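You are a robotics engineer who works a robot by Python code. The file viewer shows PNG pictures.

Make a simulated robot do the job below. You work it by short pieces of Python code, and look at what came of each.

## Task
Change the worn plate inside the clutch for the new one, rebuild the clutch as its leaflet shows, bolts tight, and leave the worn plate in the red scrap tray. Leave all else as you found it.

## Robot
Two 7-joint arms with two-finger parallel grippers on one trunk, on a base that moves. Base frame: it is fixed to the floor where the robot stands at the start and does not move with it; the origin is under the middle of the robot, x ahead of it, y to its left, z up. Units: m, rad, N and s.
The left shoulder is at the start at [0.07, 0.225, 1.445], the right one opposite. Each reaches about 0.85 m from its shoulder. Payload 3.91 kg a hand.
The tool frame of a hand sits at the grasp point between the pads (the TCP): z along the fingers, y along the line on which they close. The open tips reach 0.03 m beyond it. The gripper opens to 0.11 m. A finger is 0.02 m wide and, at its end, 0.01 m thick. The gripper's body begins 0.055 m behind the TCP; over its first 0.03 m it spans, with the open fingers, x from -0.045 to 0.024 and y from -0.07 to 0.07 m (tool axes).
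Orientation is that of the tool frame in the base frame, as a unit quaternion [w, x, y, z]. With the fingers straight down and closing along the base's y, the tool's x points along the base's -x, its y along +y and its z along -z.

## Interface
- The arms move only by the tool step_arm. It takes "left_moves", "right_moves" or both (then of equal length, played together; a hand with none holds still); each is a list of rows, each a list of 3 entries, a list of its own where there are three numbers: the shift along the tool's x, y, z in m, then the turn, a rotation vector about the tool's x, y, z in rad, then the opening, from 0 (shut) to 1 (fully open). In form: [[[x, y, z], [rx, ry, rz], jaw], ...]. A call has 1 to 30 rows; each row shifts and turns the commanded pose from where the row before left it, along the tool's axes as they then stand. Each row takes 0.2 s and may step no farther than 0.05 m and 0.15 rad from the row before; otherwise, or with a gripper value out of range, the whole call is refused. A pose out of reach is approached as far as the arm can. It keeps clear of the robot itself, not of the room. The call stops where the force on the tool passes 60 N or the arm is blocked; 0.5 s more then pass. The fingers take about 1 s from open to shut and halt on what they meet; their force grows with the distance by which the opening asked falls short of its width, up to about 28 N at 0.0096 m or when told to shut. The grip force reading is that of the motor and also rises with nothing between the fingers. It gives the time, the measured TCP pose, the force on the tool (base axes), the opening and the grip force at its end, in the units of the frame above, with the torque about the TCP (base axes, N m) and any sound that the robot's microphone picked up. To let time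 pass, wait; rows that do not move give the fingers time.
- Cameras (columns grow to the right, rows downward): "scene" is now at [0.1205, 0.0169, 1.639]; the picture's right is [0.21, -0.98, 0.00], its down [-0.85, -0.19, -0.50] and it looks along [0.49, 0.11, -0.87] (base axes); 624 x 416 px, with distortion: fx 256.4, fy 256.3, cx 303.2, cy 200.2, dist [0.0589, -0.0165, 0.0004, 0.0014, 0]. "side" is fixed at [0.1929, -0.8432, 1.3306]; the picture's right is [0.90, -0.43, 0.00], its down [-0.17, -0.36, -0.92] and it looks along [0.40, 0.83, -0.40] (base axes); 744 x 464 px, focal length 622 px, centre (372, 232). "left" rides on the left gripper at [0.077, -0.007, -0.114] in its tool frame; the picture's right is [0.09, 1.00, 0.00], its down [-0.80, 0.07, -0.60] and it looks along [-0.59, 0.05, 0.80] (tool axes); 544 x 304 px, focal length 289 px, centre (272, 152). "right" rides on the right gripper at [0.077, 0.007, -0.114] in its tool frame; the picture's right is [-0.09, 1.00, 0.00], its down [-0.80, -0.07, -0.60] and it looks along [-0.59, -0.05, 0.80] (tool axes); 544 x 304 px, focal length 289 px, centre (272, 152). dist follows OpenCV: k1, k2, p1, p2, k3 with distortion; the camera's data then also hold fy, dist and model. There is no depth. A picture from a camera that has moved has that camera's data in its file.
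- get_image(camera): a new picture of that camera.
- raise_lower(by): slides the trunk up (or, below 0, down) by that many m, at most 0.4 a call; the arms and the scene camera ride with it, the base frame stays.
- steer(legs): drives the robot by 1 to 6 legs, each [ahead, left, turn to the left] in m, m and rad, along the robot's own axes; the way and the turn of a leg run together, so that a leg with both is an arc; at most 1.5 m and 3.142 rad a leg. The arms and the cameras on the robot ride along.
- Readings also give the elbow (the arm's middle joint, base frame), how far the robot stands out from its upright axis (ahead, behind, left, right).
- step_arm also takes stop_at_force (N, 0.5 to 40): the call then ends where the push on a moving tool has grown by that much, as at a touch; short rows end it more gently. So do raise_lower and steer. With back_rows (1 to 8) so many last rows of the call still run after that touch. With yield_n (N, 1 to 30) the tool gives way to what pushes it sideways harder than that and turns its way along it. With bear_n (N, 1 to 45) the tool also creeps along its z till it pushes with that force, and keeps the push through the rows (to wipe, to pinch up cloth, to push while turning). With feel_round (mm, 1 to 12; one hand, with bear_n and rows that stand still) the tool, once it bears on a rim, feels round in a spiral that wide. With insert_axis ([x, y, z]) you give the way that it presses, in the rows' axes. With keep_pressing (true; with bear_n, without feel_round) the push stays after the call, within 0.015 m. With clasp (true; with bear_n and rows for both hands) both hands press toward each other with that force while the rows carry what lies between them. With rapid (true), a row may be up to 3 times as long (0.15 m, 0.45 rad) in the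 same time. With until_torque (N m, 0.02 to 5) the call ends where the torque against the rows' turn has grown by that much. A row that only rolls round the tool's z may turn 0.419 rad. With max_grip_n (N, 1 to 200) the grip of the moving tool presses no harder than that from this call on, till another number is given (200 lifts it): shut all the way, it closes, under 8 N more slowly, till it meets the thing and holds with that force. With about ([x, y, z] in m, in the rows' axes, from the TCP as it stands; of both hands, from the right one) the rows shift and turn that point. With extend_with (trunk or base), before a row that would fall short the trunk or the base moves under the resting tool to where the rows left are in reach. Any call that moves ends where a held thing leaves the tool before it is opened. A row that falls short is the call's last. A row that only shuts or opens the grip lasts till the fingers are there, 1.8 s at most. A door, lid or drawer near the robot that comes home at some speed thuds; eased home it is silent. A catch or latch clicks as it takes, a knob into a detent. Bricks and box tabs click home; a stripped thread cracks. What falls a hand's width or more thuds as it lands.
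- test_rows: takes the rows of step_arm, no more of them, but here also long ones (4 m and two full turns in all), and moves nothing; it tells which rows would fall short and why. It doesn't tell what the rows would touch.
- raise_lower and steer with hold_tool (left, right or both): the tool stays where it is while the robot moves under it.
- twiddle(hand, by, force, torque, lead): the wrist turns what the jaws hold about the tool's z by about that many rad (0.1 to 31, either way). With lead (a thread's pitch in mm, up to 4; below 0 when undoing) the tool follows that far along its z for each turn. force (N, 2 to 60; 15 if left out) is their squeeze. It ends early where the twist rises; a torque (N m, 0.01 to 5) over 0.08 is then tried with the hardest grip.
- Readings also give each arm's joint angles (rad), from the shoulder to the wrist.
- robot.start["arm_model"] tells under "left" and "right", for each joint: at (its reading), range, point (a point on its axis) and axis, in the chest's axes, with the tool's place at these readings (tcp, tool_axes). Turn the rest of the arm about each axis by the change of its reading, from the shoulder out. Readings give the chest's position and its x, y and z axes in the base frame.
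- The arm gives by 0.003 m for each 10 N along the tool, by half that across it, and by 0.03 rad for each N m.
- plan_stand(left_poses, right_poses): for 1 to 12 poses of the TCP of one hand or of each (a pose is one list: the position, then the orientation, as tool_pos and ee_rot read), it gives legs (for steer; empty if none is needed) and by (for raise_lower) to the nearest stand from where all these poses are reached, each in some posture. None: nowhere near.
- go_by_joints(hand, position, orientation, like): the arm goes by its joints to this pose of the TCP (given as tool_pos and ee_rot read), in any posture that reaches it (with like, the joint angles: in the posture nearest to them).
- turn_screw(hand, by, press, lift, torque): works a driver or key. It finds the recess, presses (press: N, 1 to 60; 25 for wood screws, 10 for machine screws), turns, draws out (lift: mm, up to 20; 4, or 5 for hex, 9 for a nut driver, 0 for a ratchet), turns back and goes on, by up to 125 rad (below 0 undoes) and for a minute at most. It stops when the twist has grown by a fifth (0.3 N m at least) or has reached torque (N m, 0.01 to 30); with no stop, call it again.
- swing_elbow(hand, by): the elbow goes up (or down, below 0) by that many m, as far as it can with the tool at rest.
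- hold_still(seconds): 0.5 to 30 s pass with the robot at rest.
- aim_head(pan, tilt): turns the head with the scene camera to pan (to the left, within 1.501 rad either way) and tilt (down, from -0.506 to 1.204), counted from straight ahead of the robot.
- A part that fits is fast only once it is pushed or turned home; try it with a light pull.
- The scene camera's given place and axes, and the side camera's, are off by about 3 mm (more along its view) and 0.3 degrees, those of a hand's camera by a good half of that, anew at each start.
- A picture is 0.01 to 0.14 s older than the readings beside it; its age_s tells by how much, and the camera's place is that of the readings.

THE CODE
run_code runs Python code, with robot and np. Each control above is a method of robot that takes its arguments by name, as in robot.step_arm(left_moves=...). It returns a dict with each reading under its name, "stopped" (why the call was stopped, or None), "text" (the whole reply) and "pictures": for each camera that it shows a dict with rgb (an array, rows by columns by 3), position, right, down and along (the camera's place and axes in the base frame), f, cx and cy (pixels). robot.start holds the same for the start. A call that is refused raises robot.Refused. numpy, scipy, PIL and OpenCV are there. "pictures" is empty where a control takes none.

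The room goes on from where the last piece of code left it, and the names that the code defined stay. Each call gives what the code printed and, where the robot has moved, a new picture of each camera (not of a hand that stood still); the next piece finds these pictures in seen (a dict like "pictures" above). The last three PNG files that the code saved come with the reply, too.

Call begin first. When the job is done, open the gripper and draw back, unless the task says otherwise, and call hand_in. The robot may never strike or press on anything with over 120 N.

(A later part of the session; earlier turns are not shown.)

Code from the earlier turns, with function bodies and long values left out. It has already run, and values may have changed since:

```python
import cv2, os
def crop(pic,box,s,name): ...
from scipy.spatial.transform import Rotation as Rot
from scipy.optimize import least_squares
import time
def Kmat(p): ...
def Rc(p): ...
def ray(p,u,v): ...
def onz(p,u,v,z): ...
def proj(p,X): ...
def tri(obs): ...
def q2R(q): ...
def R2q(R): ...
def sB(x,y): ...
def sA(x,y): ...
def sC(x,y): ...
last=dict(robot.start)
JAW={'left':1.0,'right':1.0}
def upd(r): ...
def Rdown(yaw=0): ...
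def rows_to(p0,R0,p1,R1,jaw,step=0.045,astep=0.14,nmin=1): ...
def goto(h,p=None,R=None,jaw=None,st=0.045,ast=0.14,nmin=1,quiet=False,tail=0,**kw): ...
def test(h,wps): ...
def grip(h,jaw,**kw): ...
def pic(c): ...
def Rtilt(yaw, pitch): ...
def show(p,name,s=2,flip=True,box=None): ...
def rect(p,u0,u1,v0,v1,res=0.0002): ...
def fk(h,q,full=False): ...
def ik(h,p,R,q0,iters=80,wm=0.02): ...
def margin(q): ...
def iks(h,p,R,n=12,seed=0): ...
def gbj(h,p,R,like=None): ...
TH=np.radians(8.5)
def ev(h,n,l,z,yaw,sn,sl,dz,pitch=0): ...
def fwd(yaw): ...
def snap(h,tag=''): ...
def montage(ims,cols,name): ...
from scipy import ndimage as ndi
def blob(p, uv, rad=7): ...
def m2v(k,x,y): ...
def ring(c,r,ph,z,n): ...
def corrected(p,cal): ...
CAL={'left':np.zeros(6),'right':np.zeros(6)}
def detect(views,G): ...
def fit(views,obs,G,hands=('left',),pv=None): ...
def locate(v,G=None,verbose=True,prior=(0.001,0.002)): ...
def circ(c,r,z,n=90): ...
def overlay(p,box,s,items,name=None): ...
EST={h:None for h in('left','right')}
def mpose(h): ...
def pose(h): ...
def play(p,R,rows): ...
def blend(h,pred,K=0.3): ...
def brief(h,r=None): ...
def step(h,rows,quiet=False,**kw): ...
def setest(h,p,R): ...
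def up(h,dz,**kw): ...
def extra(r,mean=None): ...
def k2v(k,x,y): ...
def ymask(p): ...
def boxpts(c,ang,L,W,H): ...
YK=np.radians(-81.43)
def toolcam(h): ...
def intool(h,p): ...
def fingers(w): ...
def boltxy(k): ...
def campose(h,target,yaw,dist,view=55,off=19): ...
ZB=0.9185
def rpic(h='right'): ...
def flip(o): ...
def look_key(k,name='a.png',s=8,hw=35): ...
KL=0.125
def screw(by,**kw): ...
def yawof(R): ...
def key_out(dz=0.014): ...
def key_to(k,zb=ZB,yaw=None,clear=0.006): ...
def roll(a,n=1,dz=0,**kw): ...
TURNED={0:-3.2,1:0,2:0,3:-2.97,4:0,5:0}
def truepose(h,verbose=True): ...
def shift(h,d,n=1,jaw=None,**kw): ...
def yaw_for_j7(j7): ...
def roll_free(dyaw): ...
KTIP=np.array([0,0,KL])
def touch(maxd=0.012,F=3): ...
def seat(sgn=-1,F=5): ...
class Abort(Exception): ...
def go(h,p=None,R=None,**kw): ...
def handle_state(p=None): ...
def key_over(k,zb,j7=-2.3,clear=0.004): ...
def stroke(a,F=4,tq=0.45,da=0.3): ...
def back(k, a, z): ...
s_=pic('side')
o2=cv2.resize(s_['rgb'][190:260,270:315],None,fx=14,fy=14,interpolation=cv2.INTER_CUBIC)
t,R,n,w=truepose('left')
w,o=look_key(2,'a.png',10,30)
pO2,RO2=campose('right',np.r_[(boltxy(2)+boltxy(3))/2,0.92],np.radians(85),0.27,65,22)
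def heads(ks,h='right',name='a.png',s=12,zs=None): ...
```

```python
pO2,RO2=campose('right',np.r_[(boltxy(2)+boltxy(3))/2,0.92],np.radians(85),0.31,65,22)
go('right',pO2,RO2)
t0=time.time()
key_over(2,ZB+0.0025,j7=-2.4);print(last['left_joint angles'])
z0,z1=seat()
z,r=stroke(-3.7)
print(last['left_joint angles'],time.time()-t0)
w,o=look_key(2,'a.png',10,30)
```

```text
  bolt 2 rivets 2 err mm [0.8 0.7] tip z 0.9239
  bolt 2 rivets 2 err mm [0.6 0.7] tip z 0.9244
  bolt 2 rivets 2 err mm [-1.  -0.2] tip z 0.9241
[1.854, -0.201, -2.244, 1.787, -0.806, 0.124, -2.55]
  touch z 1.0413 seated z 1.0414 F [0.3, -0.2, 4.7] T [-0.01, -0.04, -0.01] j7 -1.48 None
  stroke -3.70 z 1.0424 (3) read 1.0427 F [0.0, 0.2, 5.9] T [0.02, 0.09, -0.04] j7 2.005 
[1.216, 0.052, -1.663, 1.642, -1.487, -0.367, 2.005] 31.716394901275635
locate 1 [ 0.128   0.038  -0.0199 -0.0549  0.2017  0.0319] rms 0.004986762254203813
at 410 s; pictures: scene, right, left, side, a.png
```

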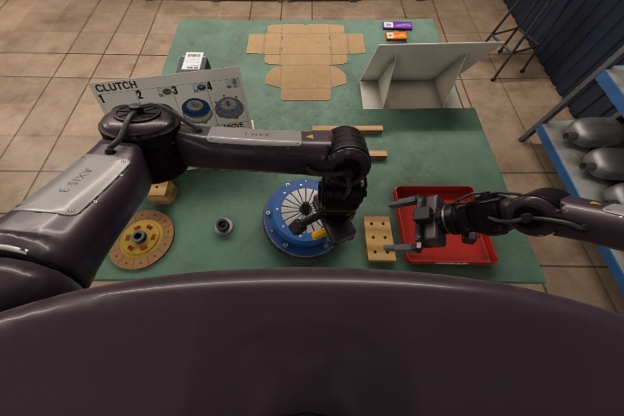

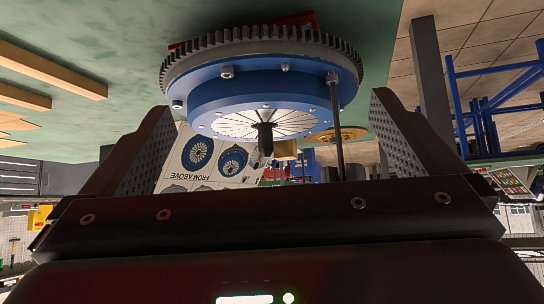

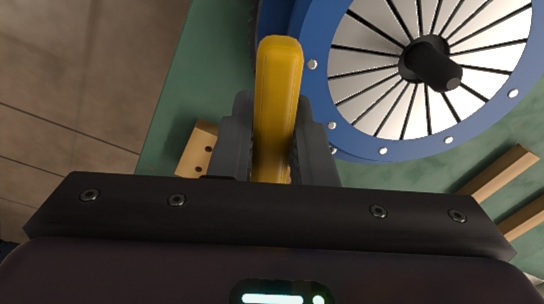

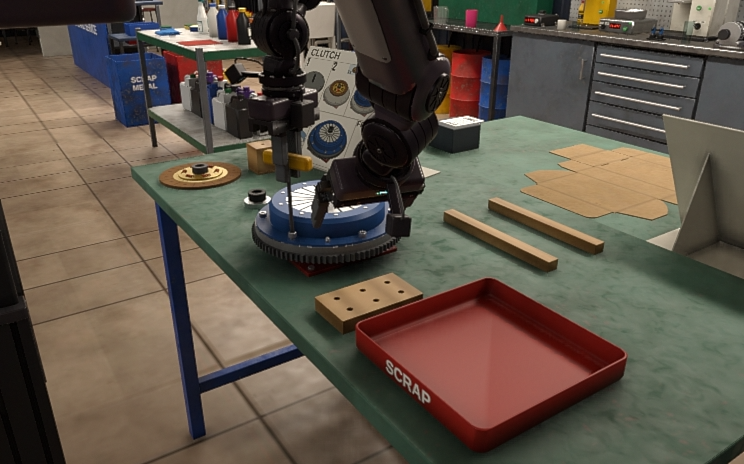

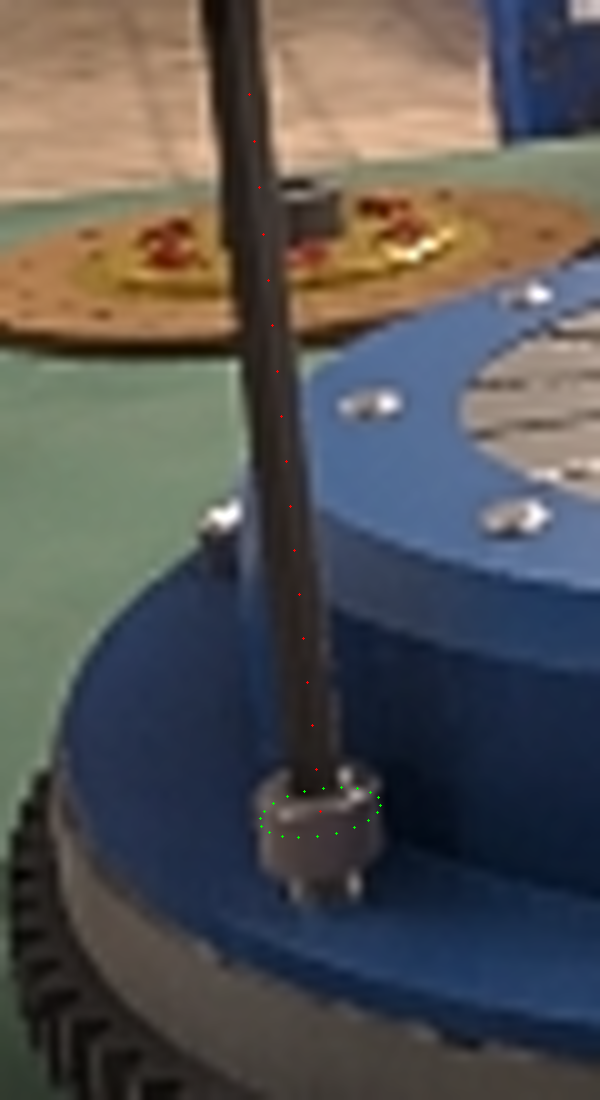

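```python
t0=time.time()
ZS=[z]
for i in range(5):
    e=back(2,-4.28,z);print((e*1000).round(1),last['left_joint angles'])
    zn,r=stroke(-4.28);ZS.append(zn)
    if zn>z+0.0025 or r['stopped']: print('not seated?');break
    z=zn
print(np.array(ZS),time.time()-t0)
w,o=look_key(2,'a.png',10,30)
```

```text
[0.  1.1] [1.766, -0.154, -2.187, 1.763, -0.902, 0.073, -1.988]
  stroke -4.28 z 1.0432 (1) read 1.0430 F [-1.7, -0.1, 3.6] T [0.02, 0.15, -0.01] j7 1.998 
[0.5 1.1] [1.778, -0.161, -2.196, 1.765, -0.888, 0.082, -1.976]
  stroke -4.28 z 1.0432 (2) read 1.0435 F [-1.3, 0.7, 2.5] T [0.12, 0.09, 0.0] j7 1.998 
[0.2 1.9] [1.772, -0.143, -2.187, 1.778, -0.895, 0.061, -1.981]
  stroke -4.28 z 1.0435 (2) read 1.0438 F [0.1, 0.0, 5.5] T [-0.07, -0.07, 0.01] j7 2.002 
[-0.7  0.8] [1.799, -0.168, -2.208, 1.772, -0.866, 0.094, -1.962]
  stroke -4.28 z 1.0429 (2) read 1.0438 F [-0.6, -0.5, 4.7] T [0.0, -0.02, -0.02] j7 2.009 
[0.8 0.5] [1.791, -0.173, -2.215, 1.763, -0.864, 0.093, -1.965]
  stroke -4.28 z 1.0429 (2) read 1.0437 F [0.1, 1.0, 2.2] T [0.17, 0.09, 0.02] j7 1.998 
[1.0424 1.0432 1.0432 1.0435 1.0429 1.0429] 82.80350828170776
locate 1 [ 0.2747  0.016  -0.0484 -0.0165  0.43    0.0484] rms 0.010001074710760177
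at 456 s; pictures: scene, side, a.png
```

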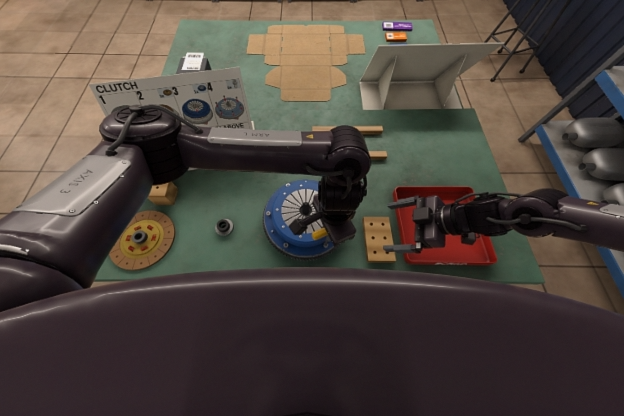

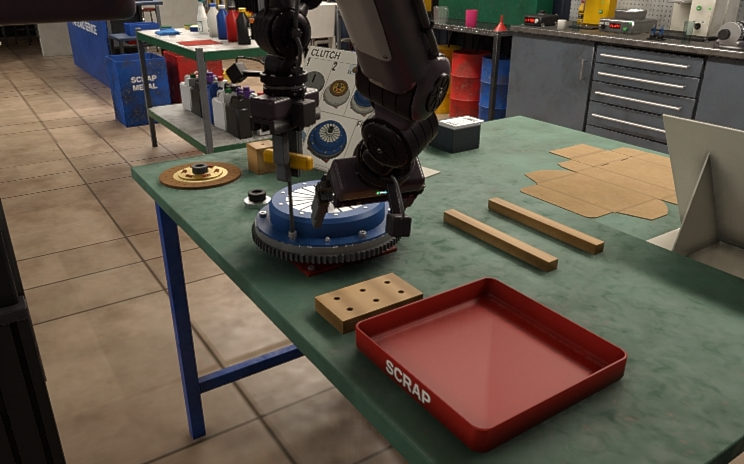

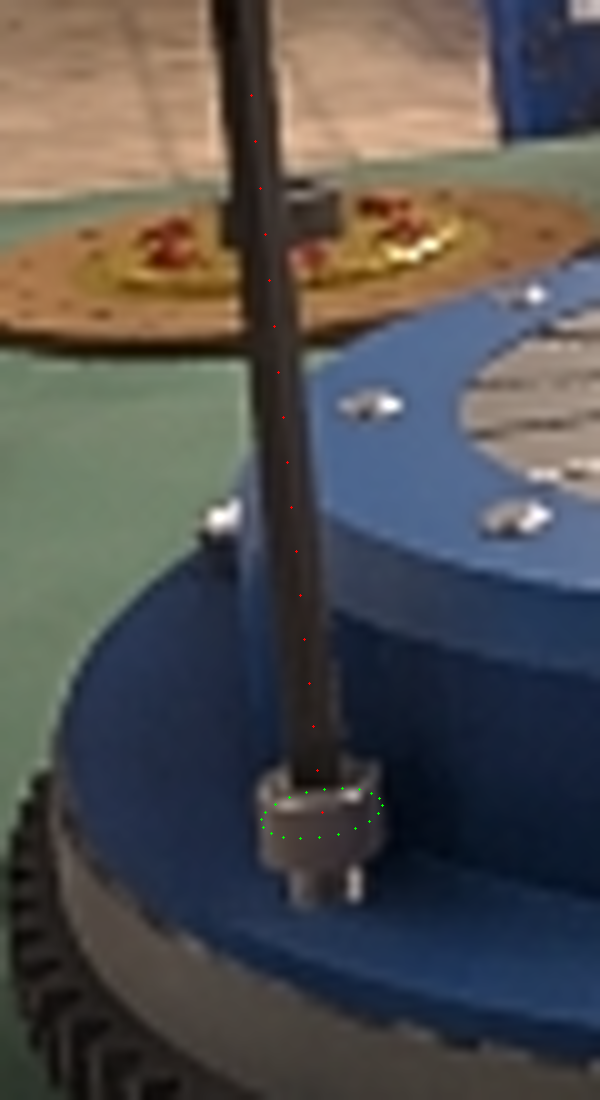

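```python
Z0=1.0385 # TCP height with the key home in a tight bolt
def stroke(a,F=4,tq=0.45,da=0.3,log=True):
    n=int(np.ceil(abs(a)/da))
    r=step('left',[[[0,0,0],[0,0,a/n],0.0]]*n,bear_n=F,until_torque=tq,quiet=True)
    t,R,nr,w=truepose('left',False)
    z=t[2] if nr>=3 else (t[2]+last['left_tool_pos'][2])/2
    if log: print('  stroke %.2f'%a,'rise %.1f (%d) read %.1f'%((z-Z0)*1e3,nr,(last['left_tool_pos'][2]-Z0)*1e3),'F',last['left_force'],'Tz',last['left_ft_torque'][2],'j7',last['left_joint angles'][6],r['stopped'] or '');extra(r)
    if nr>=2: setest('left',t,pose('left')[1])
    return z,r
def seat_at(k,rise,sgn=-1,j7=-2.4):
    for tr in range(4):
        key_over(k,ZB+rise,j7=j7)
        z0,z1=seat(sgn)
        if z1<Z0+rise+0.002: return z1
        key_out(0.006)
    raise Abort('no seat')
def undo(k):
    rise=-TURNED[k]*0.000199
    z=seat_at(k,rise)
    z,r=stroke(-3.2);tot=-TURNED[k]+3.2+0.5
    miss=0
    while tot<30:
        e=back(k,-4.28,z)
        zn,r=stroke(-4.28)
        if r['stopped']: raise Abort('stroke stopped')
        if zn>z+0.0027:
            print('  not seated');miss+=1
            if miss>3: raise Abort('misses')
            continue
        z=zn;tot+=4.0
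    TURNED[k]=-tot
    key_out(0.010)
t0=time.time()
key_out(0.012)
w,o=look_key(2,'a.png',10,30)
pO,RO=campose('right',np.r_[boltxy(3),0.93],np.radians(98.5),0.39,58,22)
go('right',pO,RO)
undo(5);print(time.time()-t0)
```

```text
locate 1 [-0.1483  0.1932  0.0482 -0.3023 -0.2407  0.0312] rms 0.009021158090489296
  bolt 5 rivets 2 err mm [0.8 1.1] tip z 0.9221
  bolt 5 rivets 2 err mm [0.6 0.7] tip z 0.9224
  bolt 5 rivets 2 err mm [0.3 0.2] tip z 0.9222
  touch z 1.0434 seated z 1.0436 F [-0.2, 0.3, 6.0] T [0.04, -0.04, 0.02] j7 -1.368 None
  bolt 5 rivets 3 err mm [1.6 0.2] tip z 0.9219
  bolt 5 rivets 3 err mm [-0.3  0.5] tip z 0.9217
  bolt 5 rivets 3 err mm [-0.7 -0.1] tip z 0.9222
  touch z 1.0442 seated z 1.0439 F [0.0, 0.1, 4.3] T [0.05, 0.0, -0.02] j7 -1.229 None
  bolt 5 rivets 3 err mm [0.5 0.4] tip z 0.9214
  bolt 5 rivets 3 err mm [ 0.4 -0. ] tip z 0.922
  touch z 1.0438 seated z 1.0391 F [0.4, -1.1, 3.6] T [-0.06, 0.0, -0.06] j7 -1.216 None
  stroke -3.20 rise 1.8 (3) read 1.7 F [-1.4, -0.6, 3.2] Tz -0.06 j7 1.745 
  stroke -4.28 rise 2.6 (3) read 2.0 F [-0.1, -0.2, 2.0] Tz -0.01 j7 1.768 
  stroke -4.28 rise 3.0 (3) read 2.4 F [-2.3, -0.4, 3.9] Tz 0.03 j7 1.763 
  stroke -4.28 rise 4.3 (3) read 4.9 F [-0.3, -1.0, -0.7] Tz 0.03 j7 1.778 
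  stroke -4.28 rise 3.4 (3) read 2.7 F [0.1, 0.5, 1.9] Tz 0.01 j7 1.777 
  stroke -4.28 rise 4.3 (3) read 4.1 F [-1.3, 0.9, 3.7] Tz 0.0 j7 1.789 
  stroke -4.28 rise 4.8 (3) read 4.9 F [-0.2, -0.1, 2.7] Tz -0.03 j7 1.778 
215.69712829589844
at 562 s; pictures: scene, right, left, side, a.png
```

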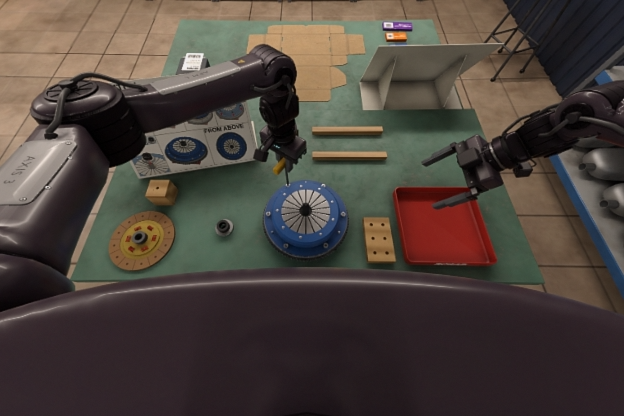

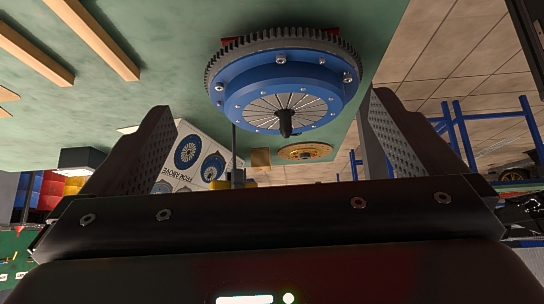

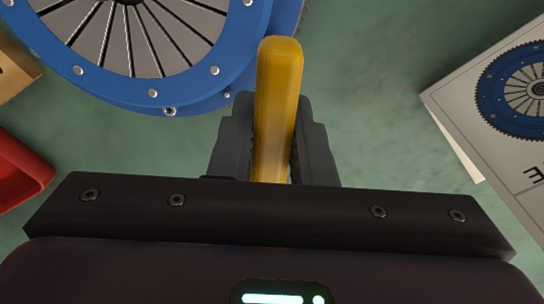

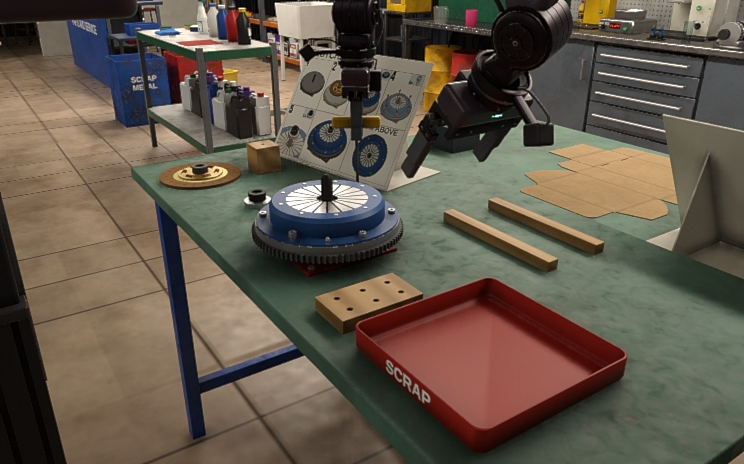

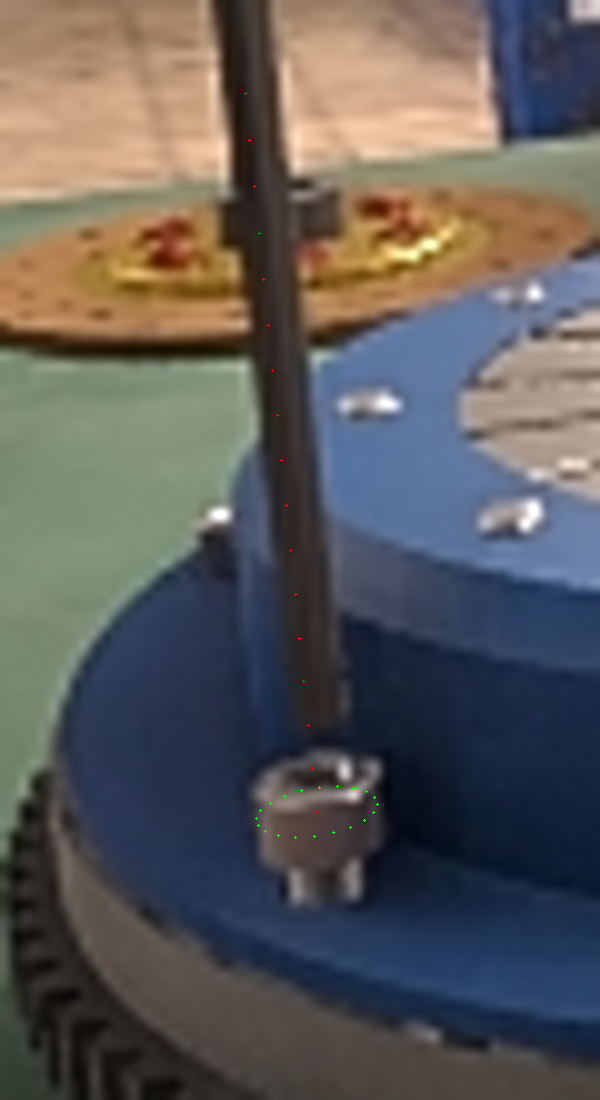

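```python
OFFS=[]
def wiggle_rows(a,n,rad=0.0011,cyc=3,jaw=0.0):
    p,R=pose('left');rows=[];prev=np.zeros(3)
    for i in range(n):
        f=(i+1)/n;rr=rad*min(1,4*f,4*(1-f));cur=rr*np.array([np.cos(2*np.pi*cyc*f),np.sin(2*np.pi*cyc*f),0])
        rows.append([list(R.T@(cur-prev)),[0,0,a/n],jaw]);prev=cur;R=R@Rot.from_rotvec([0,0,a/n]).as_matrix()
    return rows
def zest(k=None):
    t,R,nr,w=truepose('left',False)
    z=t[2] if nr>=3 else (t[2]+last['left_tool_pos'][2])/2
    if k is not None and nr>=3: OFFS.append(np.r_[(R.T@(np.r_[boltxy(k),t[2]-KL]-t))[:2],(R.T@np.array(last['left_ft_torque']))[:2],(np.r_[boltxy(k),t[2]-KL]-t-R@KTIP)[:2],z])
    if nr>=2: setest('left',t,pose('left')[1])
    return z,nr
def enter(k,zexp,sgn,F=4,tq=0.45):
    """press the tip on the head; search if it does not drop in. returns z and the roll used"""
    used=0
    step('left',[[[0,0,0],[0,0,sgn*0.02],0.0]]*5,bear_n=F,until_torque=tq,quiet=True);used+=0.1
    z,nr=zest()
    if z>zexp+0.002:
        r=step('left',wiggle_rows(sgn*1.15,24,cyc=4),bear_n=F,until_torque=tq,quiet=True);used+=1.15
        z,nr=zest()
    return z,used
def cycle(k,zexp,sgn,F=4,tq=0.45,total=4.28):
    z,used=enter(k,zexp,sgn,F,tq)
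    ok=z<=zexp+0.002
    if not ok:
        print('  miss: rise %.1f'%((z-Z0)*1e3));return None,used,None
    a=sgn*(total-used);n=int(np.ceil(abs(a)/0.3))
    r=step('left',[[[0,0,0],[0,0,a/n],0.0]]*n,bear_n=F,until_torque=tq,quiet=True)
    z2,nr=zest(k)
    print('  bolt',k,'used %.2f'%used,'rise %.1f -> %.1f (%d)'%((z-Z0)*1e3,(z2-Z0)*1e3,nr),'Fz',last['left_force'][2],'Tz',last['left_ft_torque'][2],'j7',last['left_joint angles'][6],r['stopped'] or '');extra(r)
    return z2,total,r
def undo(k,rise):
    z=Z0+rise;key_over(k,ZB+rise,j7=-2.3,clear=0.002);shift('left',[0,0,-0.0025],quiet=True)
    top=0;miss=0
    for it in range(14):
        zn,a,r=cycle(k,z,-1)
        if zn is None:
            miss+=1
            if miss>4: raise Abort('misses')
        else:
            if r['stopped']: raise Abort('stopped')
            z=zn
            if z-Z0>0.0042: top+=1
            if top>=3: break
        back(k,-a,z)
    key_out(0.010)
t0=time.time()
undo(5,0.0046);print(time.time()-t0)
print(np.array(OFFS)*1000)
```

```text
bolt 5 rivets 3 err mm [0.4 0.5] tip z 0.9242
  bolt 5 rivets 3 err mm [0.  0.4] tip z 0.9238
  bolt 5 used 0.10 rise 6.1 -> 5.7 (3) Fz 5.0 Tz 0.0 j7 1.895 
  bolt 5 used 0.10 rise 4.2 -> 5.6 (3) Fz 2.1 Tz -0.02 j7 1.897 
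  bolt 5 used 0.10 rise 4.4 -> 4.7 (3) Fz 3.0 Tz -0.02 j7 1.909 
69.1748194694519
[[  -2.0913   -0.0741   92.8888   51.6882    1.9437   -0.7754 1044.1543]
 [  -2.0357   -0.3514  127.8009   93.0182    1.8058   -1.0032 1044.1446]
 [  -1.3606   -0.2155  -13.1434  -37.7476    1.2139   -0.6512 1043.187 ]]
at 596 s; pictures: scene, right, left, side
```

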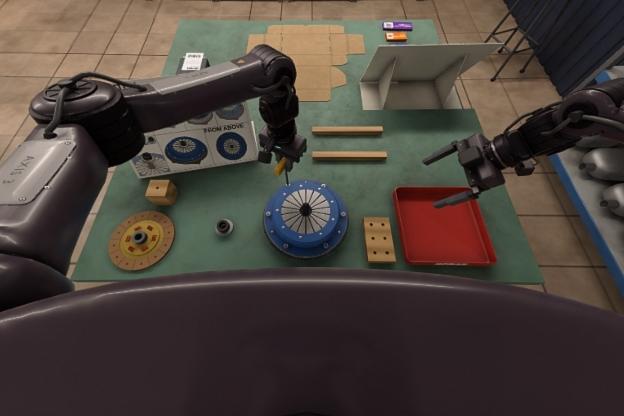

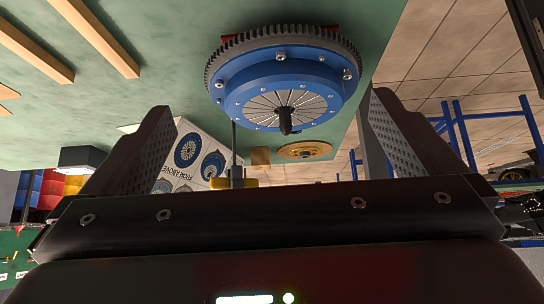

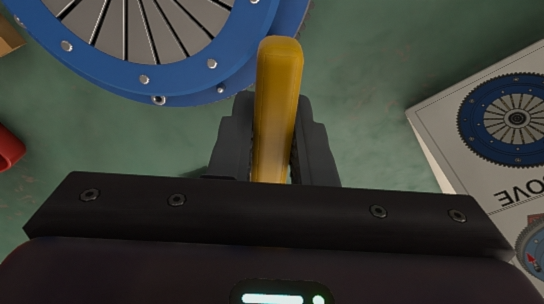

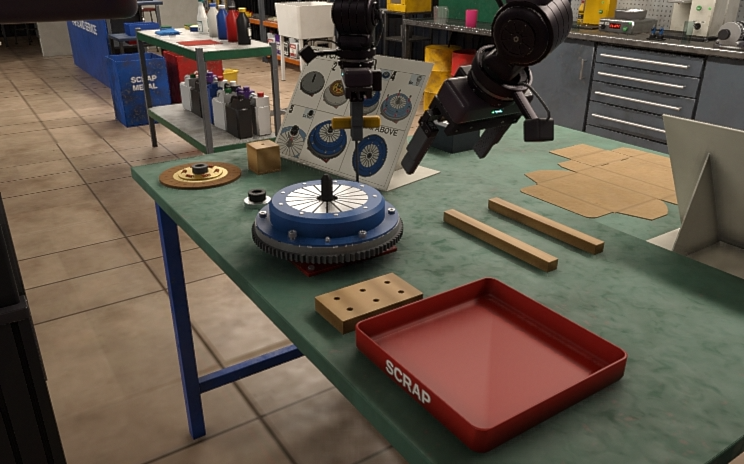

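```python
KTIP=np.array([-0.0008,0,KL]);OFFS.clear()
t0=time.time()
undo(3,0.0006);print(time.time()-t0)
print((np.array(OFFS)*1000).round(1))
```

```text
bolt 3 rivets 4 err mm [-0.6 -1. ] tip z 0.921
  bolt 3 rivets 4 err mm [ 0.3 -0.2] tip z 0.9204
  bolt 3 used 1.25 rise 0.2 -> 1.3 (2) Fz 5.0 Tz 0.02 j7 1.595 
  bolt 3 used 0.10 rise 1.3 -> 1.8 (2) Fz 3.9 Tz -0.03 j7 1.567 
  bolt 3 used 0.10 rise 0.9 -> 3.0 (2) Fz 3.2 Tz -0.04 j7 1.58 
  bolt 3 used 0.10 rise 1.9 -> 3.3 (2) Fz 2.8 Tz -0.04 j7 1.616 
  bolt 3 used 0.10 rise 3.4 -> 3.7 (2) Fz 2.0 Tz -0.01 j7 1.593 
  bolt 3 used 0.10 rise 4.2 -> 4.9 (2) Fz 5.8 Tz 0.0 j7 1.599 
  bolt 3 used 0.10 rise 4.6 -> 4.7 (2) Fz 3.5 Tz 0.0 j7 1.602 
  bolt 3 used 0.10 rise 4.9 -> 4.4 (2) Fz 3.0 Tz -0.02 j7 1.595 
235.81082153320312
[]
at 693 s; pictures: scene, right, left, side
```

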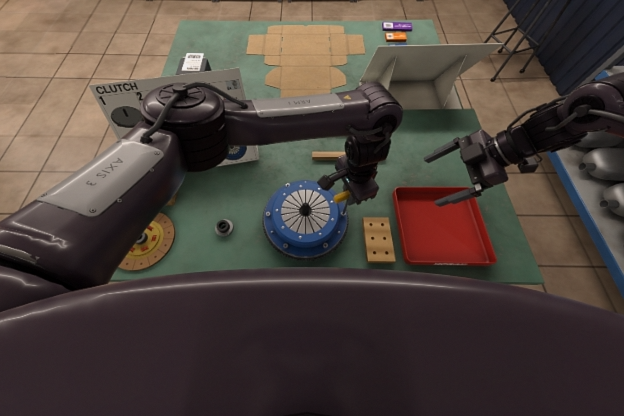

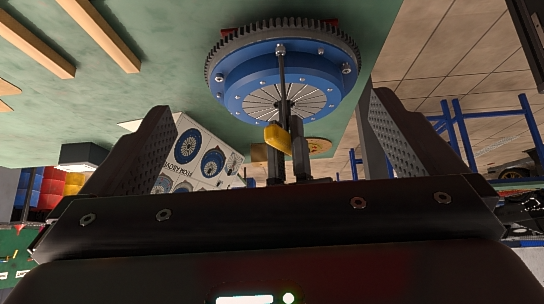

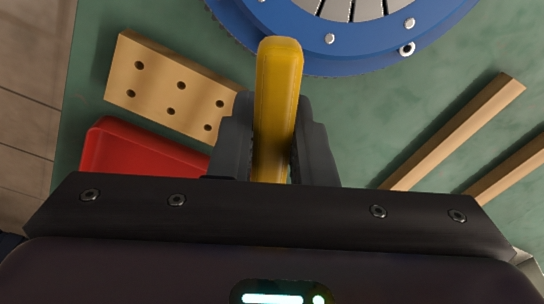

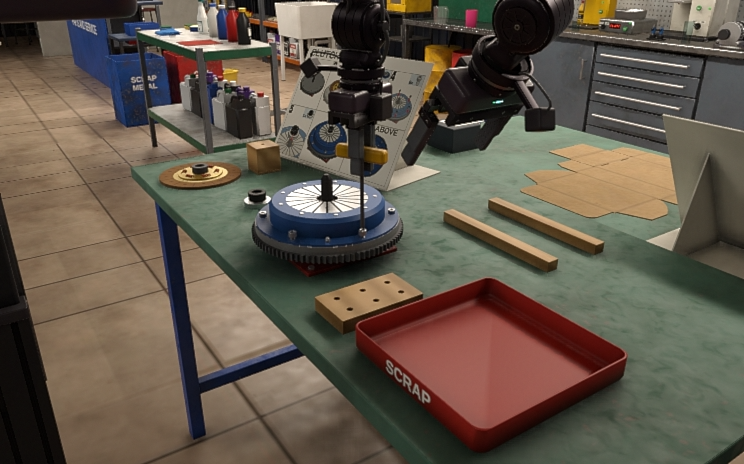

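```python
t0=time.time()
undo(0,0.0006);print(time.time()-t0)
print((np.array(OFFS)*1000).round(1))
```

```text
bolt 0 rivets 2 err mm [1.4 0.5] tip z 0.9197
  bolt 0 rivets 2 err mm [-1.2  0.9] tip z 0.9198
  bolt 0 rivets 2 err mm [0.2 0.3] tip z 0.9187
  bolt 0 used 0.10 rise 0.4 -> 1.1 (3) Fz 1.9 Tz -0.02 j7 1.74 
  bolt 0 used 0.10 rise 1.0 -> 1.7 (3) Fz 2.7 Tz -0.04 j7 1.733 
  bolt 0 used 0.10 rise 2.4 -> 2.3 (3) Fz 2.7 Tz -0.01 j7 1.749 
  bolt 0 used 0.10 rise 2.9 -> 4.5 (3) Fz 3.8 Tz -0.02 j7 1.761 
  bolt 0 used 0.10 rise 4.4 -> 4.2 (3) Fz 4.2 Tz -0.03 j7 1.756 
  bolt 0 used 0.10 rise 4.7 -> 5.0 (3) Fz 1.4 Tz 0.01 j7 1.756 
  bolt 0 used 0.10 rise 5.1 -> 4.5 (3) Fz 4.8 Tz 0.0 j7 1.758 
192.4239010810852
[[  -0.4    0.5    0.1  -42.4    0.1    0.6 1039.6]
 [  -0.4    0.5   78.1  -34.9    0.1    0.6 1040.2]
 [  -0.3    0.5   63.8  -20.8    0.     0.8 1040.8]
 [  -1.1    0.1   84.4   29.4    0.3   -0.1 1043. ]
 [  -0.7    0.6  -50.7   91.2    0.3    0.5 1042.7]
 [  -0.6    0.   -48.8  -50.1   -0.1    0.1 1043.5]
 [  -1.2    0.1  -14.6   28.1    0.4   -0.2 1043. ]]
at 775 s; pictures: scene, right, left, side
```

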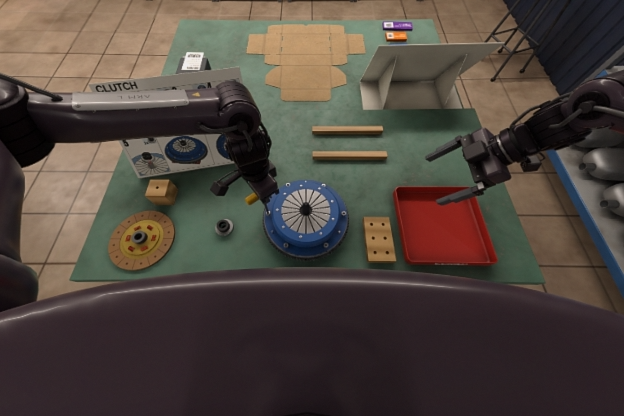

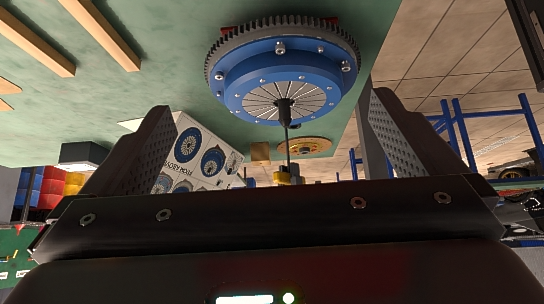

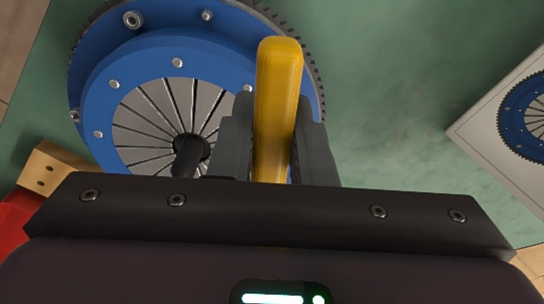

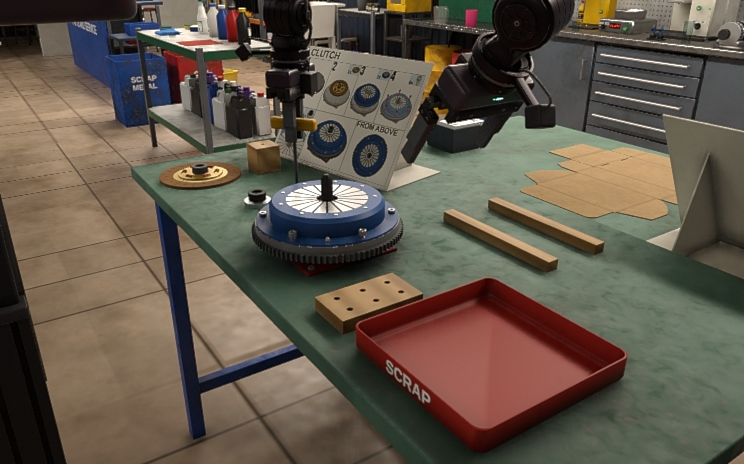

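```python
t0=time.time();OFFS.clear()
undo(4,0.0004);print(time.time()-t0)
print((np.array(OFFS)*1000).round(1))
```

```text
bolt 4 rivets 4 err mm [ 0.6 -1.1] tip z 0.9212
  bolt 4 rivets 5 err mm [ 0.1 -0.1] tip z 0.9215
  bolt 4 used 1.25 rise 0.2 -> 1.0 (2) Fz 4.5 Tz 0.01 j7 1.485 
  bolt 4 used 0.10 rise 0.4 -> 1.1 (1) Fz 2.4 Tz -0.02 j7 1.492 
  bolt 4 used 1.25 rise 1.9 -> 2.8 (2) Fz 3.3 Tz -0.02 j7 1.47 
  bolt 4 used 0.10 rise 2.2 -> 3.8 (2) Fz 4.2 Tz -0.05 j7 1.457 
  bolt 4 used 1.25 rise 3.3 -> 3.4 (1) Fz 4.2 Tz -0.02 j7 1.466 
  bolt 4 used 0.10 rise 3.7 -> 4.3 (1) Fz 4.0 Tz -0.02 j7 1.494 
  bolt 4 used 0.10 rise 4.2 -> 4.7 (1) Fz 5.6 Tz 0.0 j7 1.517 
  bolt 4 used 0.10 rise 4.6 -> 5.0 (1) Fz 3.2 Tz 0.02 j7 1.522 
247.62431240081787
[]
at 882 s; pictures: scene, right, left, side
```

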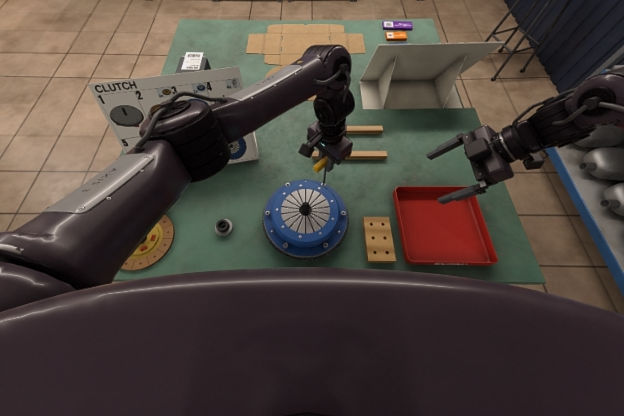

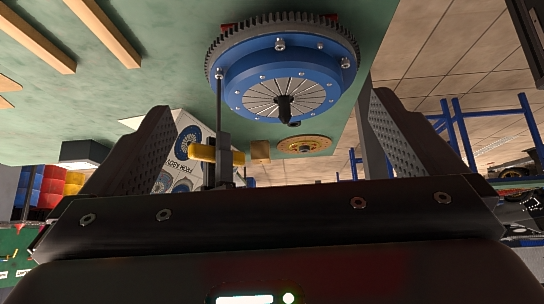

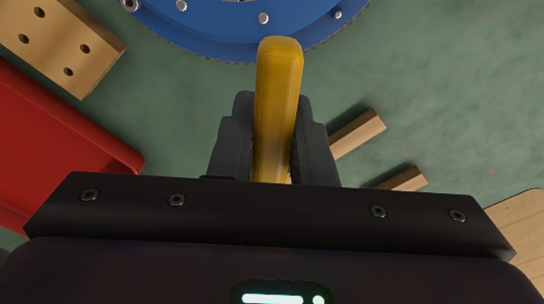

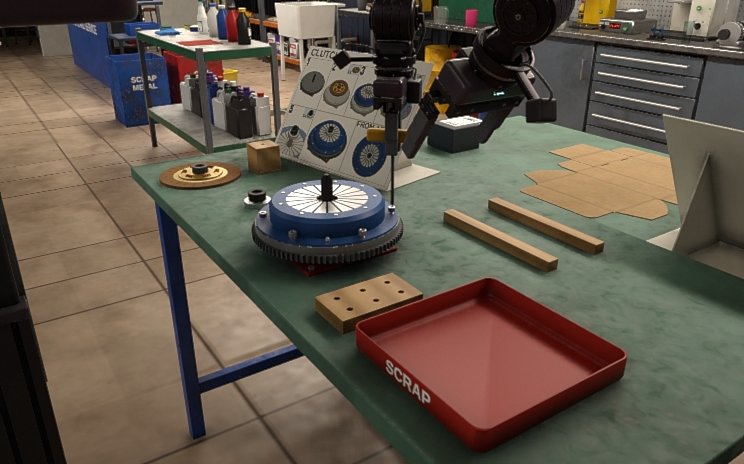

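```python
t0=time.time();OFFS.clear()
z=Z0+0.0048
roll_free(-4.28);key_over(4,ZB+0.0048,j7=-2.3,clear=0.002);shift('left',[0,0,-0.0025],quiet=True);cycle(4,z,-1);key_out(0.01)
undo(1,0.0005);print(time.time()-t0)
print((np.array(OFFS)*1000).round(1))
```

```text
bolt 4 rivets 4 err mm [0.8 0.6] tip z 0.924
  bolt 4 rivets 4 err mm [ 0.2 -0.3] tip z 0.9234
  bolt 4 used 0.10 rise 4.3 -> 4.7 (2) Fz 3.2 Tz -0.03 j7 1.508 
  bolt 1 rivets 3 err mm [ 0.4 -0.3] tip z 0.9213
  bolt 1 rivets 3 err mm [ 0.9 -0. ] tip z 0.9208
  bolt 1 rivets 3 err mm [-0.4  0.1] tip z 0.921
  bolt 1 used 1.25 rise -0.1 -> 0.5 (2) Fz 5.3 Tz 0.02 j7 1.805 
  bolt 1 used 0.10 rise 1.0 -> 1.5 (3) Fz 6.0 Tz -0.02 j7 1.785 
  bolt 1 used 0.10 rise 1.2 -> 2.7 (2) Fz 2.7 Tz 0.04 j7 1.799 
  bolt 1 used 0.10 rise 2.6 -> 2.8 (2) Fz 3.8 Tz -0.01 j7 1.794 
  miss: rise 5.9
  bolt 1 used 1.25 rise 3.1 -> 4.3 (2) Fz 3.1 Tz 0.01 j7 1.815 
  bolt 1 used 0.10 rise 3.6 -> 5.1 (2) Fz 4.8 Tz -0.03 j7 1.827 
  bolt 1 used 0.10 rise 4.5 -> 4.1 (3) Fz 4.6 Tz -0.05 j7 1.815 
  bolt 1 used 0.10 rise 4.4 -> 4.6 (2) Fz 2.0 Tz 0.01 j7 1.817 
269.65754103660583
[[  -0.1    0.     4.6   -8.9   -0.3    0.6 1040. ]
 [  -0.3   -0.3  123.5  197.6   -0.5    0.3 1042.6]]
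at 1007 s; pictures: scene, right, left, side
```

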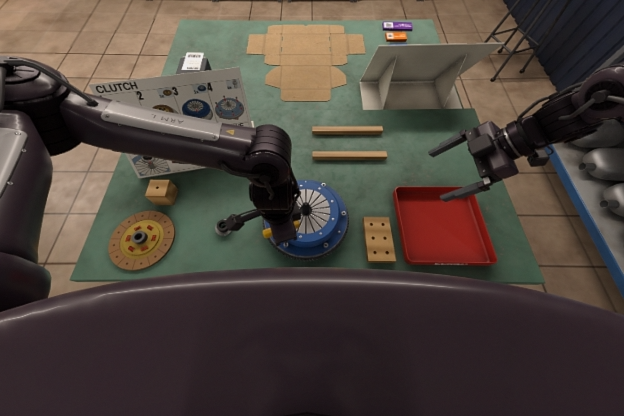

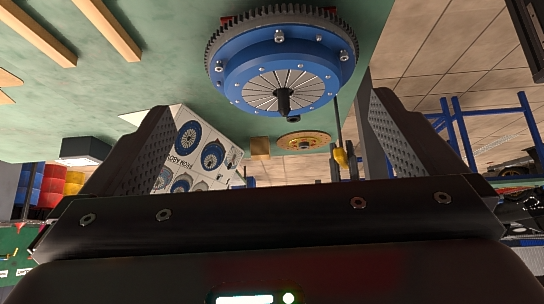

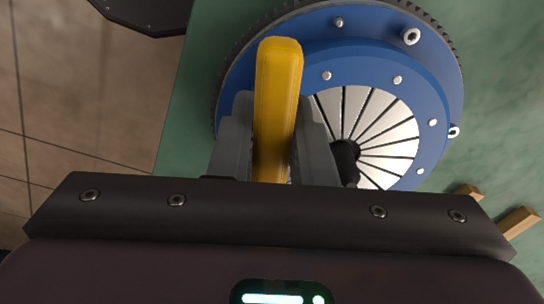

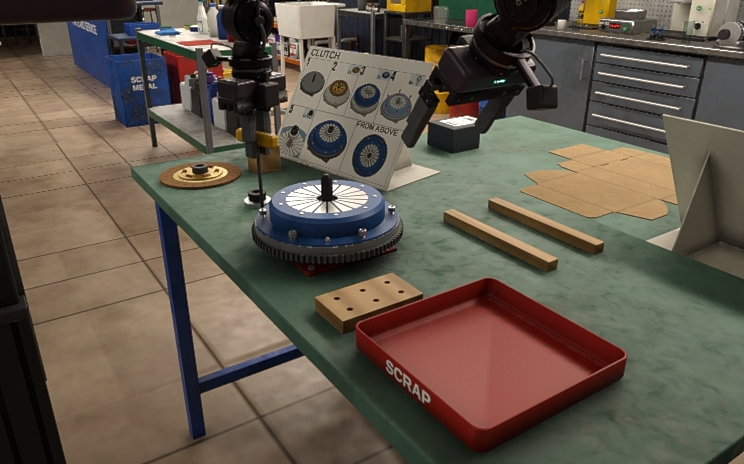

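```python
p,R=pose('left');go('left',[p[0],p[1],1.09],Rdown(yawof(R)))
go('left',[0.50,0.45,1.10],Rdown(YK))
EST['right']=mpose('right')
BLK=np.array([0.532,-0.118])
BV=[]
go('right',[0.56,-0.16,1.05],Rdown(np.radians(98.5)))
for yaw,d,z in[(98.5,0.02,0.99),(150,0.02,0.99),(188.5,0.02,0.99),(50,0.02,0.99)]:
    y=np.radians(yaw);go('right',np.r_[BLK,z]-d*fwd(y),Rdown(y));BV.append(corrected(snap('right'),CAL['right']))
montage([cv2.resize(v['rgb'][:190,110:430],None,fx=2.2,fy=2.2,interpolation=cv2.INTER_CUBIC) for v in BV],2,'a.png')
```

```text
at 1023 s; pictures: scene, right, left, side, a.png
```

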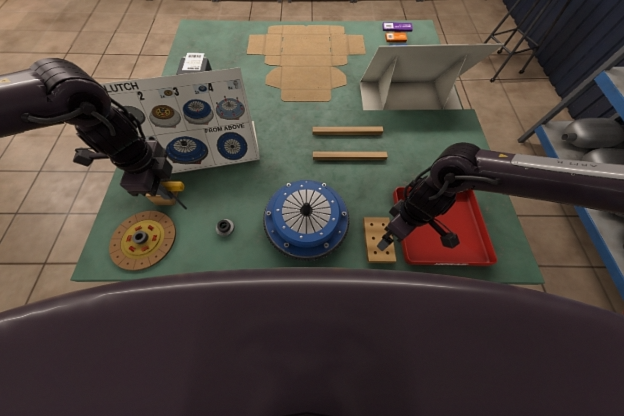

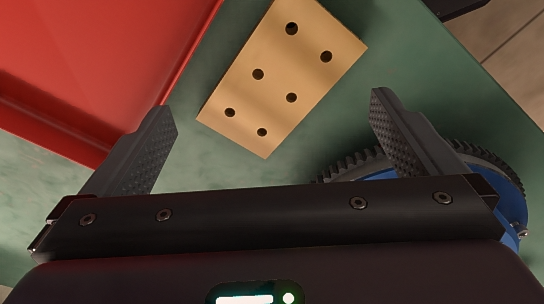

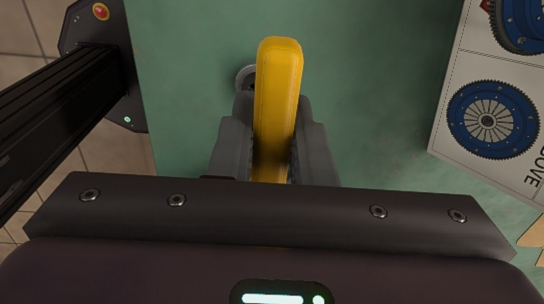

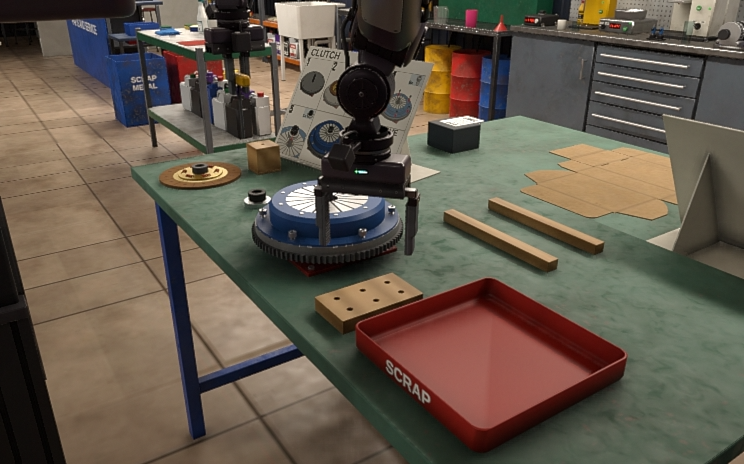

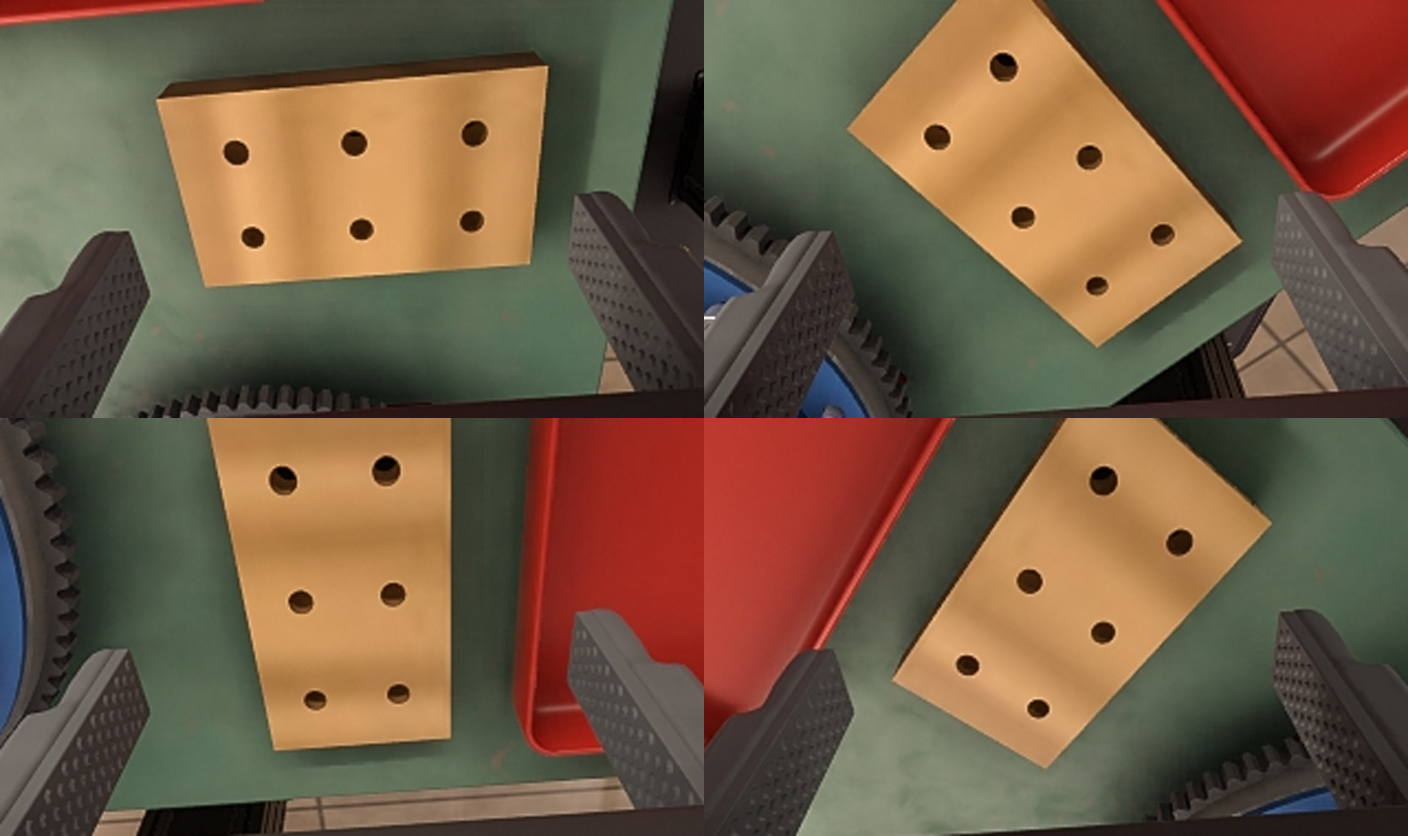

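```python
def holes_model(b): # cx,cy,ang,sx,sy,z
    a=np.array([np.cos(b[2]),np.sin(b[2]),0]);l=np.array([-np.sin(b[2]),np.cos(b[2]),0])
    return np.array([np.array([b[0],b[1],b[5]])+i*b[3]*a+j*b[4]*l for i in(-1,0,1) for j in(0.5,-0.5)])
def darkblob(p,uv,rad=7):
    im=p['rgb'].astype(float);u,v=int(round(uv[0])),int(round(uv[1]));R_=rad+8
    if u-R_<0 or v-R_<0 or u+R_>=544 or v+R_>=304: return None
    w=im[v-R_:v+R_+1,u-R_:u+R_+1,0];bg=np.percentile(w,70)
    if bg<110: return None
    m=ndi.binary_fill_holes(w<0.66*bg);lab,n=ndi.label(m);best=None
    for k in range(1,n+1):
        ys,xs=np.nonzero(lab==k)
        if len(ys)<30 or ys.min()==0 or xs.min()==0 or ys.max()==2*R_ or xs.max()==2*R_: continue
        c=np.array([xs.mean()+u-R_,ys.mean()+v-R_]);d=np.linalg.norm(c-uv)
        if d<rad and(best is None or d<best[0]): best=(d,c,len(ys))
    return best and (best[1],best[2])
def b2v(k,x,y): return (BV[k],(x-704*(k%2)+.5)/2.2-.5+110,(y-418*(k//2)+.5)/2.2-.5)
A=tri([b2v(0,236,152),b2v(1,1003,66),b2v(2,386,470),b2v(3,967,665)]);Bq=tri([b2v(0,472,221),b2v(1,1097,286),b2v(2,315,700),b2v(3,1179,542)]);print(A,Bq)
b0=np.r_[(A[0][:2]+Bq[0][:2])/2,TH,0.045,0.036,A[0][2]]
ob=[]
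for k,v in enumerate(BV):
    for j,X in enumerate(holes_model(b0)):
        d=darkblob(v,proj(v,X))
        if d: ob.append((k,j,d[0],d[1]))
def res(x):
    H=holes_model(x[:6]);D=x[6:].reshape(-1,6);vs=[corrected(v,d) for v,d in zip(BV,D)]
    return np.r_[np.ravel([(proj(vs[k],H[j])-c)/0.2 for k,j,c,a in ob]),(D/np.array([.0008]*3+[.001]*3)).ravel()]
s=least_squares(res,np.r_[b0,np.zeros(24)],x_scale=1e-3,loss='soft_l1');HB=s.x[:6];HOLES=holes_model(HB)
print(len(ob),HB,np.degrees(HB[2]),0.2*np.sqrt((s.fun[:2*len(ob)]**2).mean()));print(HOLES);print(s.x[6:].reshape(-1,6)*1000)
for k,j,c,a in ob[:6]:
    uv=proj(BV[k],circ(HOLES[j],.005,HOLES[j][2]));print('dia',0.01*np.sqrt(a/cv2.contourArea(uv.astype(np.float32))))
```

```text
(array([ 0.5784, -0.1255,  0.8707]), array([0.0005, 0.0001, 0.0007, 0.0004])) (array([ 0.484 , -0.1032,  0.8713]), array([0.0006, 0.0003, 0.0005, 0.0006]))
24 [ 0.5312 -0.1143  0.1471  0.0449  0.036   0.8711] 8.429048228570927 0.06007747234241909
[[ 0.4842 -0.1031  0.8711]
 [ 0.4894 -0.1387  0.8711]
 [ 0.5286 -0.0965  0.8711]
 [ 0.5339 -0.1321  0.8711]
 [ 0.5731 -0.0899  0.8711]
 [ 0.5783 -0.1255  0.8711]]
[[ 0.5688  0.0463  0.0992 -0.0593  0.2302  0.0031]
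 [ 0.011  -0.2191  0.4601  0.1115  0.0305  0.0447]
 [ 0.42   -0.2566 -0.417   0.1109  0.167   0.1137]
 [ 0.1158  0.46   -0.1353 -0.1609  0.0702  0.0174]]
dia 0.009630654787175013
dia 0.00961082431374104
dia 0.009569901144828462
dia 0.009646696886886474
dia 0.009563429471089614
dia 0.009537824675642124
at 1023 s; pictures: none, as the robot has not moved
```

```python
YAWB={0:98.5,1:158.5,2:218.5,3:98.5,4:158.5,5:218.5}
def turn_to(h,yawdeg):
    # roll about the tool's z to the given yaw by the way that keeps joint 7 in range
    y=yawof(pose(h)[1]);d=(np.radians(yawdeg)-y+np.pi)%(2*np.pi)-np.pi;j7=last[h+'_joint angles'][6];s=1 if h=='left' else -1
    d=min((d-2*np.pi,d,d+2*np.pi),key=lambda x:abs(j7+s*x))
    n=max(1,int(np.ceil(abs(d)/0.35)))
    if abs(d)>0.01: step(h,[[[0,0,0],[0,0,-d/n],JAW[h]]]*n,quiet=True)
def servo(h,xy,off=np.zeros(3),tp=None,tol=0.0004,its=3,z=None):
    tp=tp or truepose
    for it in range(its):
        t,R,n,w=tp(h,False);pt=t+R@off;e=np.r_[xy-pt[:2],0 if z is None else z-t[2]]
        print('  servo',h,'marks',n,'err',(e*1000).round(1),'z',t[2].round(4))
        if n<1: return None
        if np.linalg.norm(e)>0.006: raise Abort('far off')
        setest(h,t,pose(h)[1])
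        if np.linalg.norm(e[:2])<tol and abs(e[2])<0.001: break
        shift(h,e,quiet=True)
    return w
TIPZ=np.array([0,0,0.025])
def over_bolt(k,jaw=0.22):
    h='right';p,R=pose(h)
    go(h,[p[0],p[1],1.035],Rdown(yawof(R)),jaw=jaw);turn_to(h,YAWB[k]);R=Rdown(np.radians(YAWB[k]))
    go(h,np.r_[boltxy(k),1.035],R);go(h,np.r_[boltxy(k),0.985],R)
    return R
R=over_bolt(3)
w=servo('right',boltxy(3),TIPZ)
go('right',np.r_[boltxy(3),0.9435],R,st=0.01,stop_at_force=5)
p=rpic();t,Rr,n,w=truepose('right')
def headview(name='a.png',zt=0.0205,x=0,y=0,p=None):
    p=p or rpic()
    return overlay(intool('right',p),(215,60,335,170),8,[fingers(last['right_gripper_width']),circ([x,y],.0065,zt,30),circ([x,y],.0065,zt+.008,30),circ([x,y],.004,zt+.020,20)],name)
headview();print(last['right_joint angles'])
```

```text
servo right marks 0 err [-0.1 -0.   0. ] z 0.9846
  true right 0 rivets [0.576  0.0034 0.9434] tilt [-0.0003 -0.0007] d(est) [-0.2 -0.6 -0.4]
[1.218, 0.51, -1.881, 1.518, -1.065, -0.284, 0.99]
at 1031 s; pictures: scene, right, side, a.png
```

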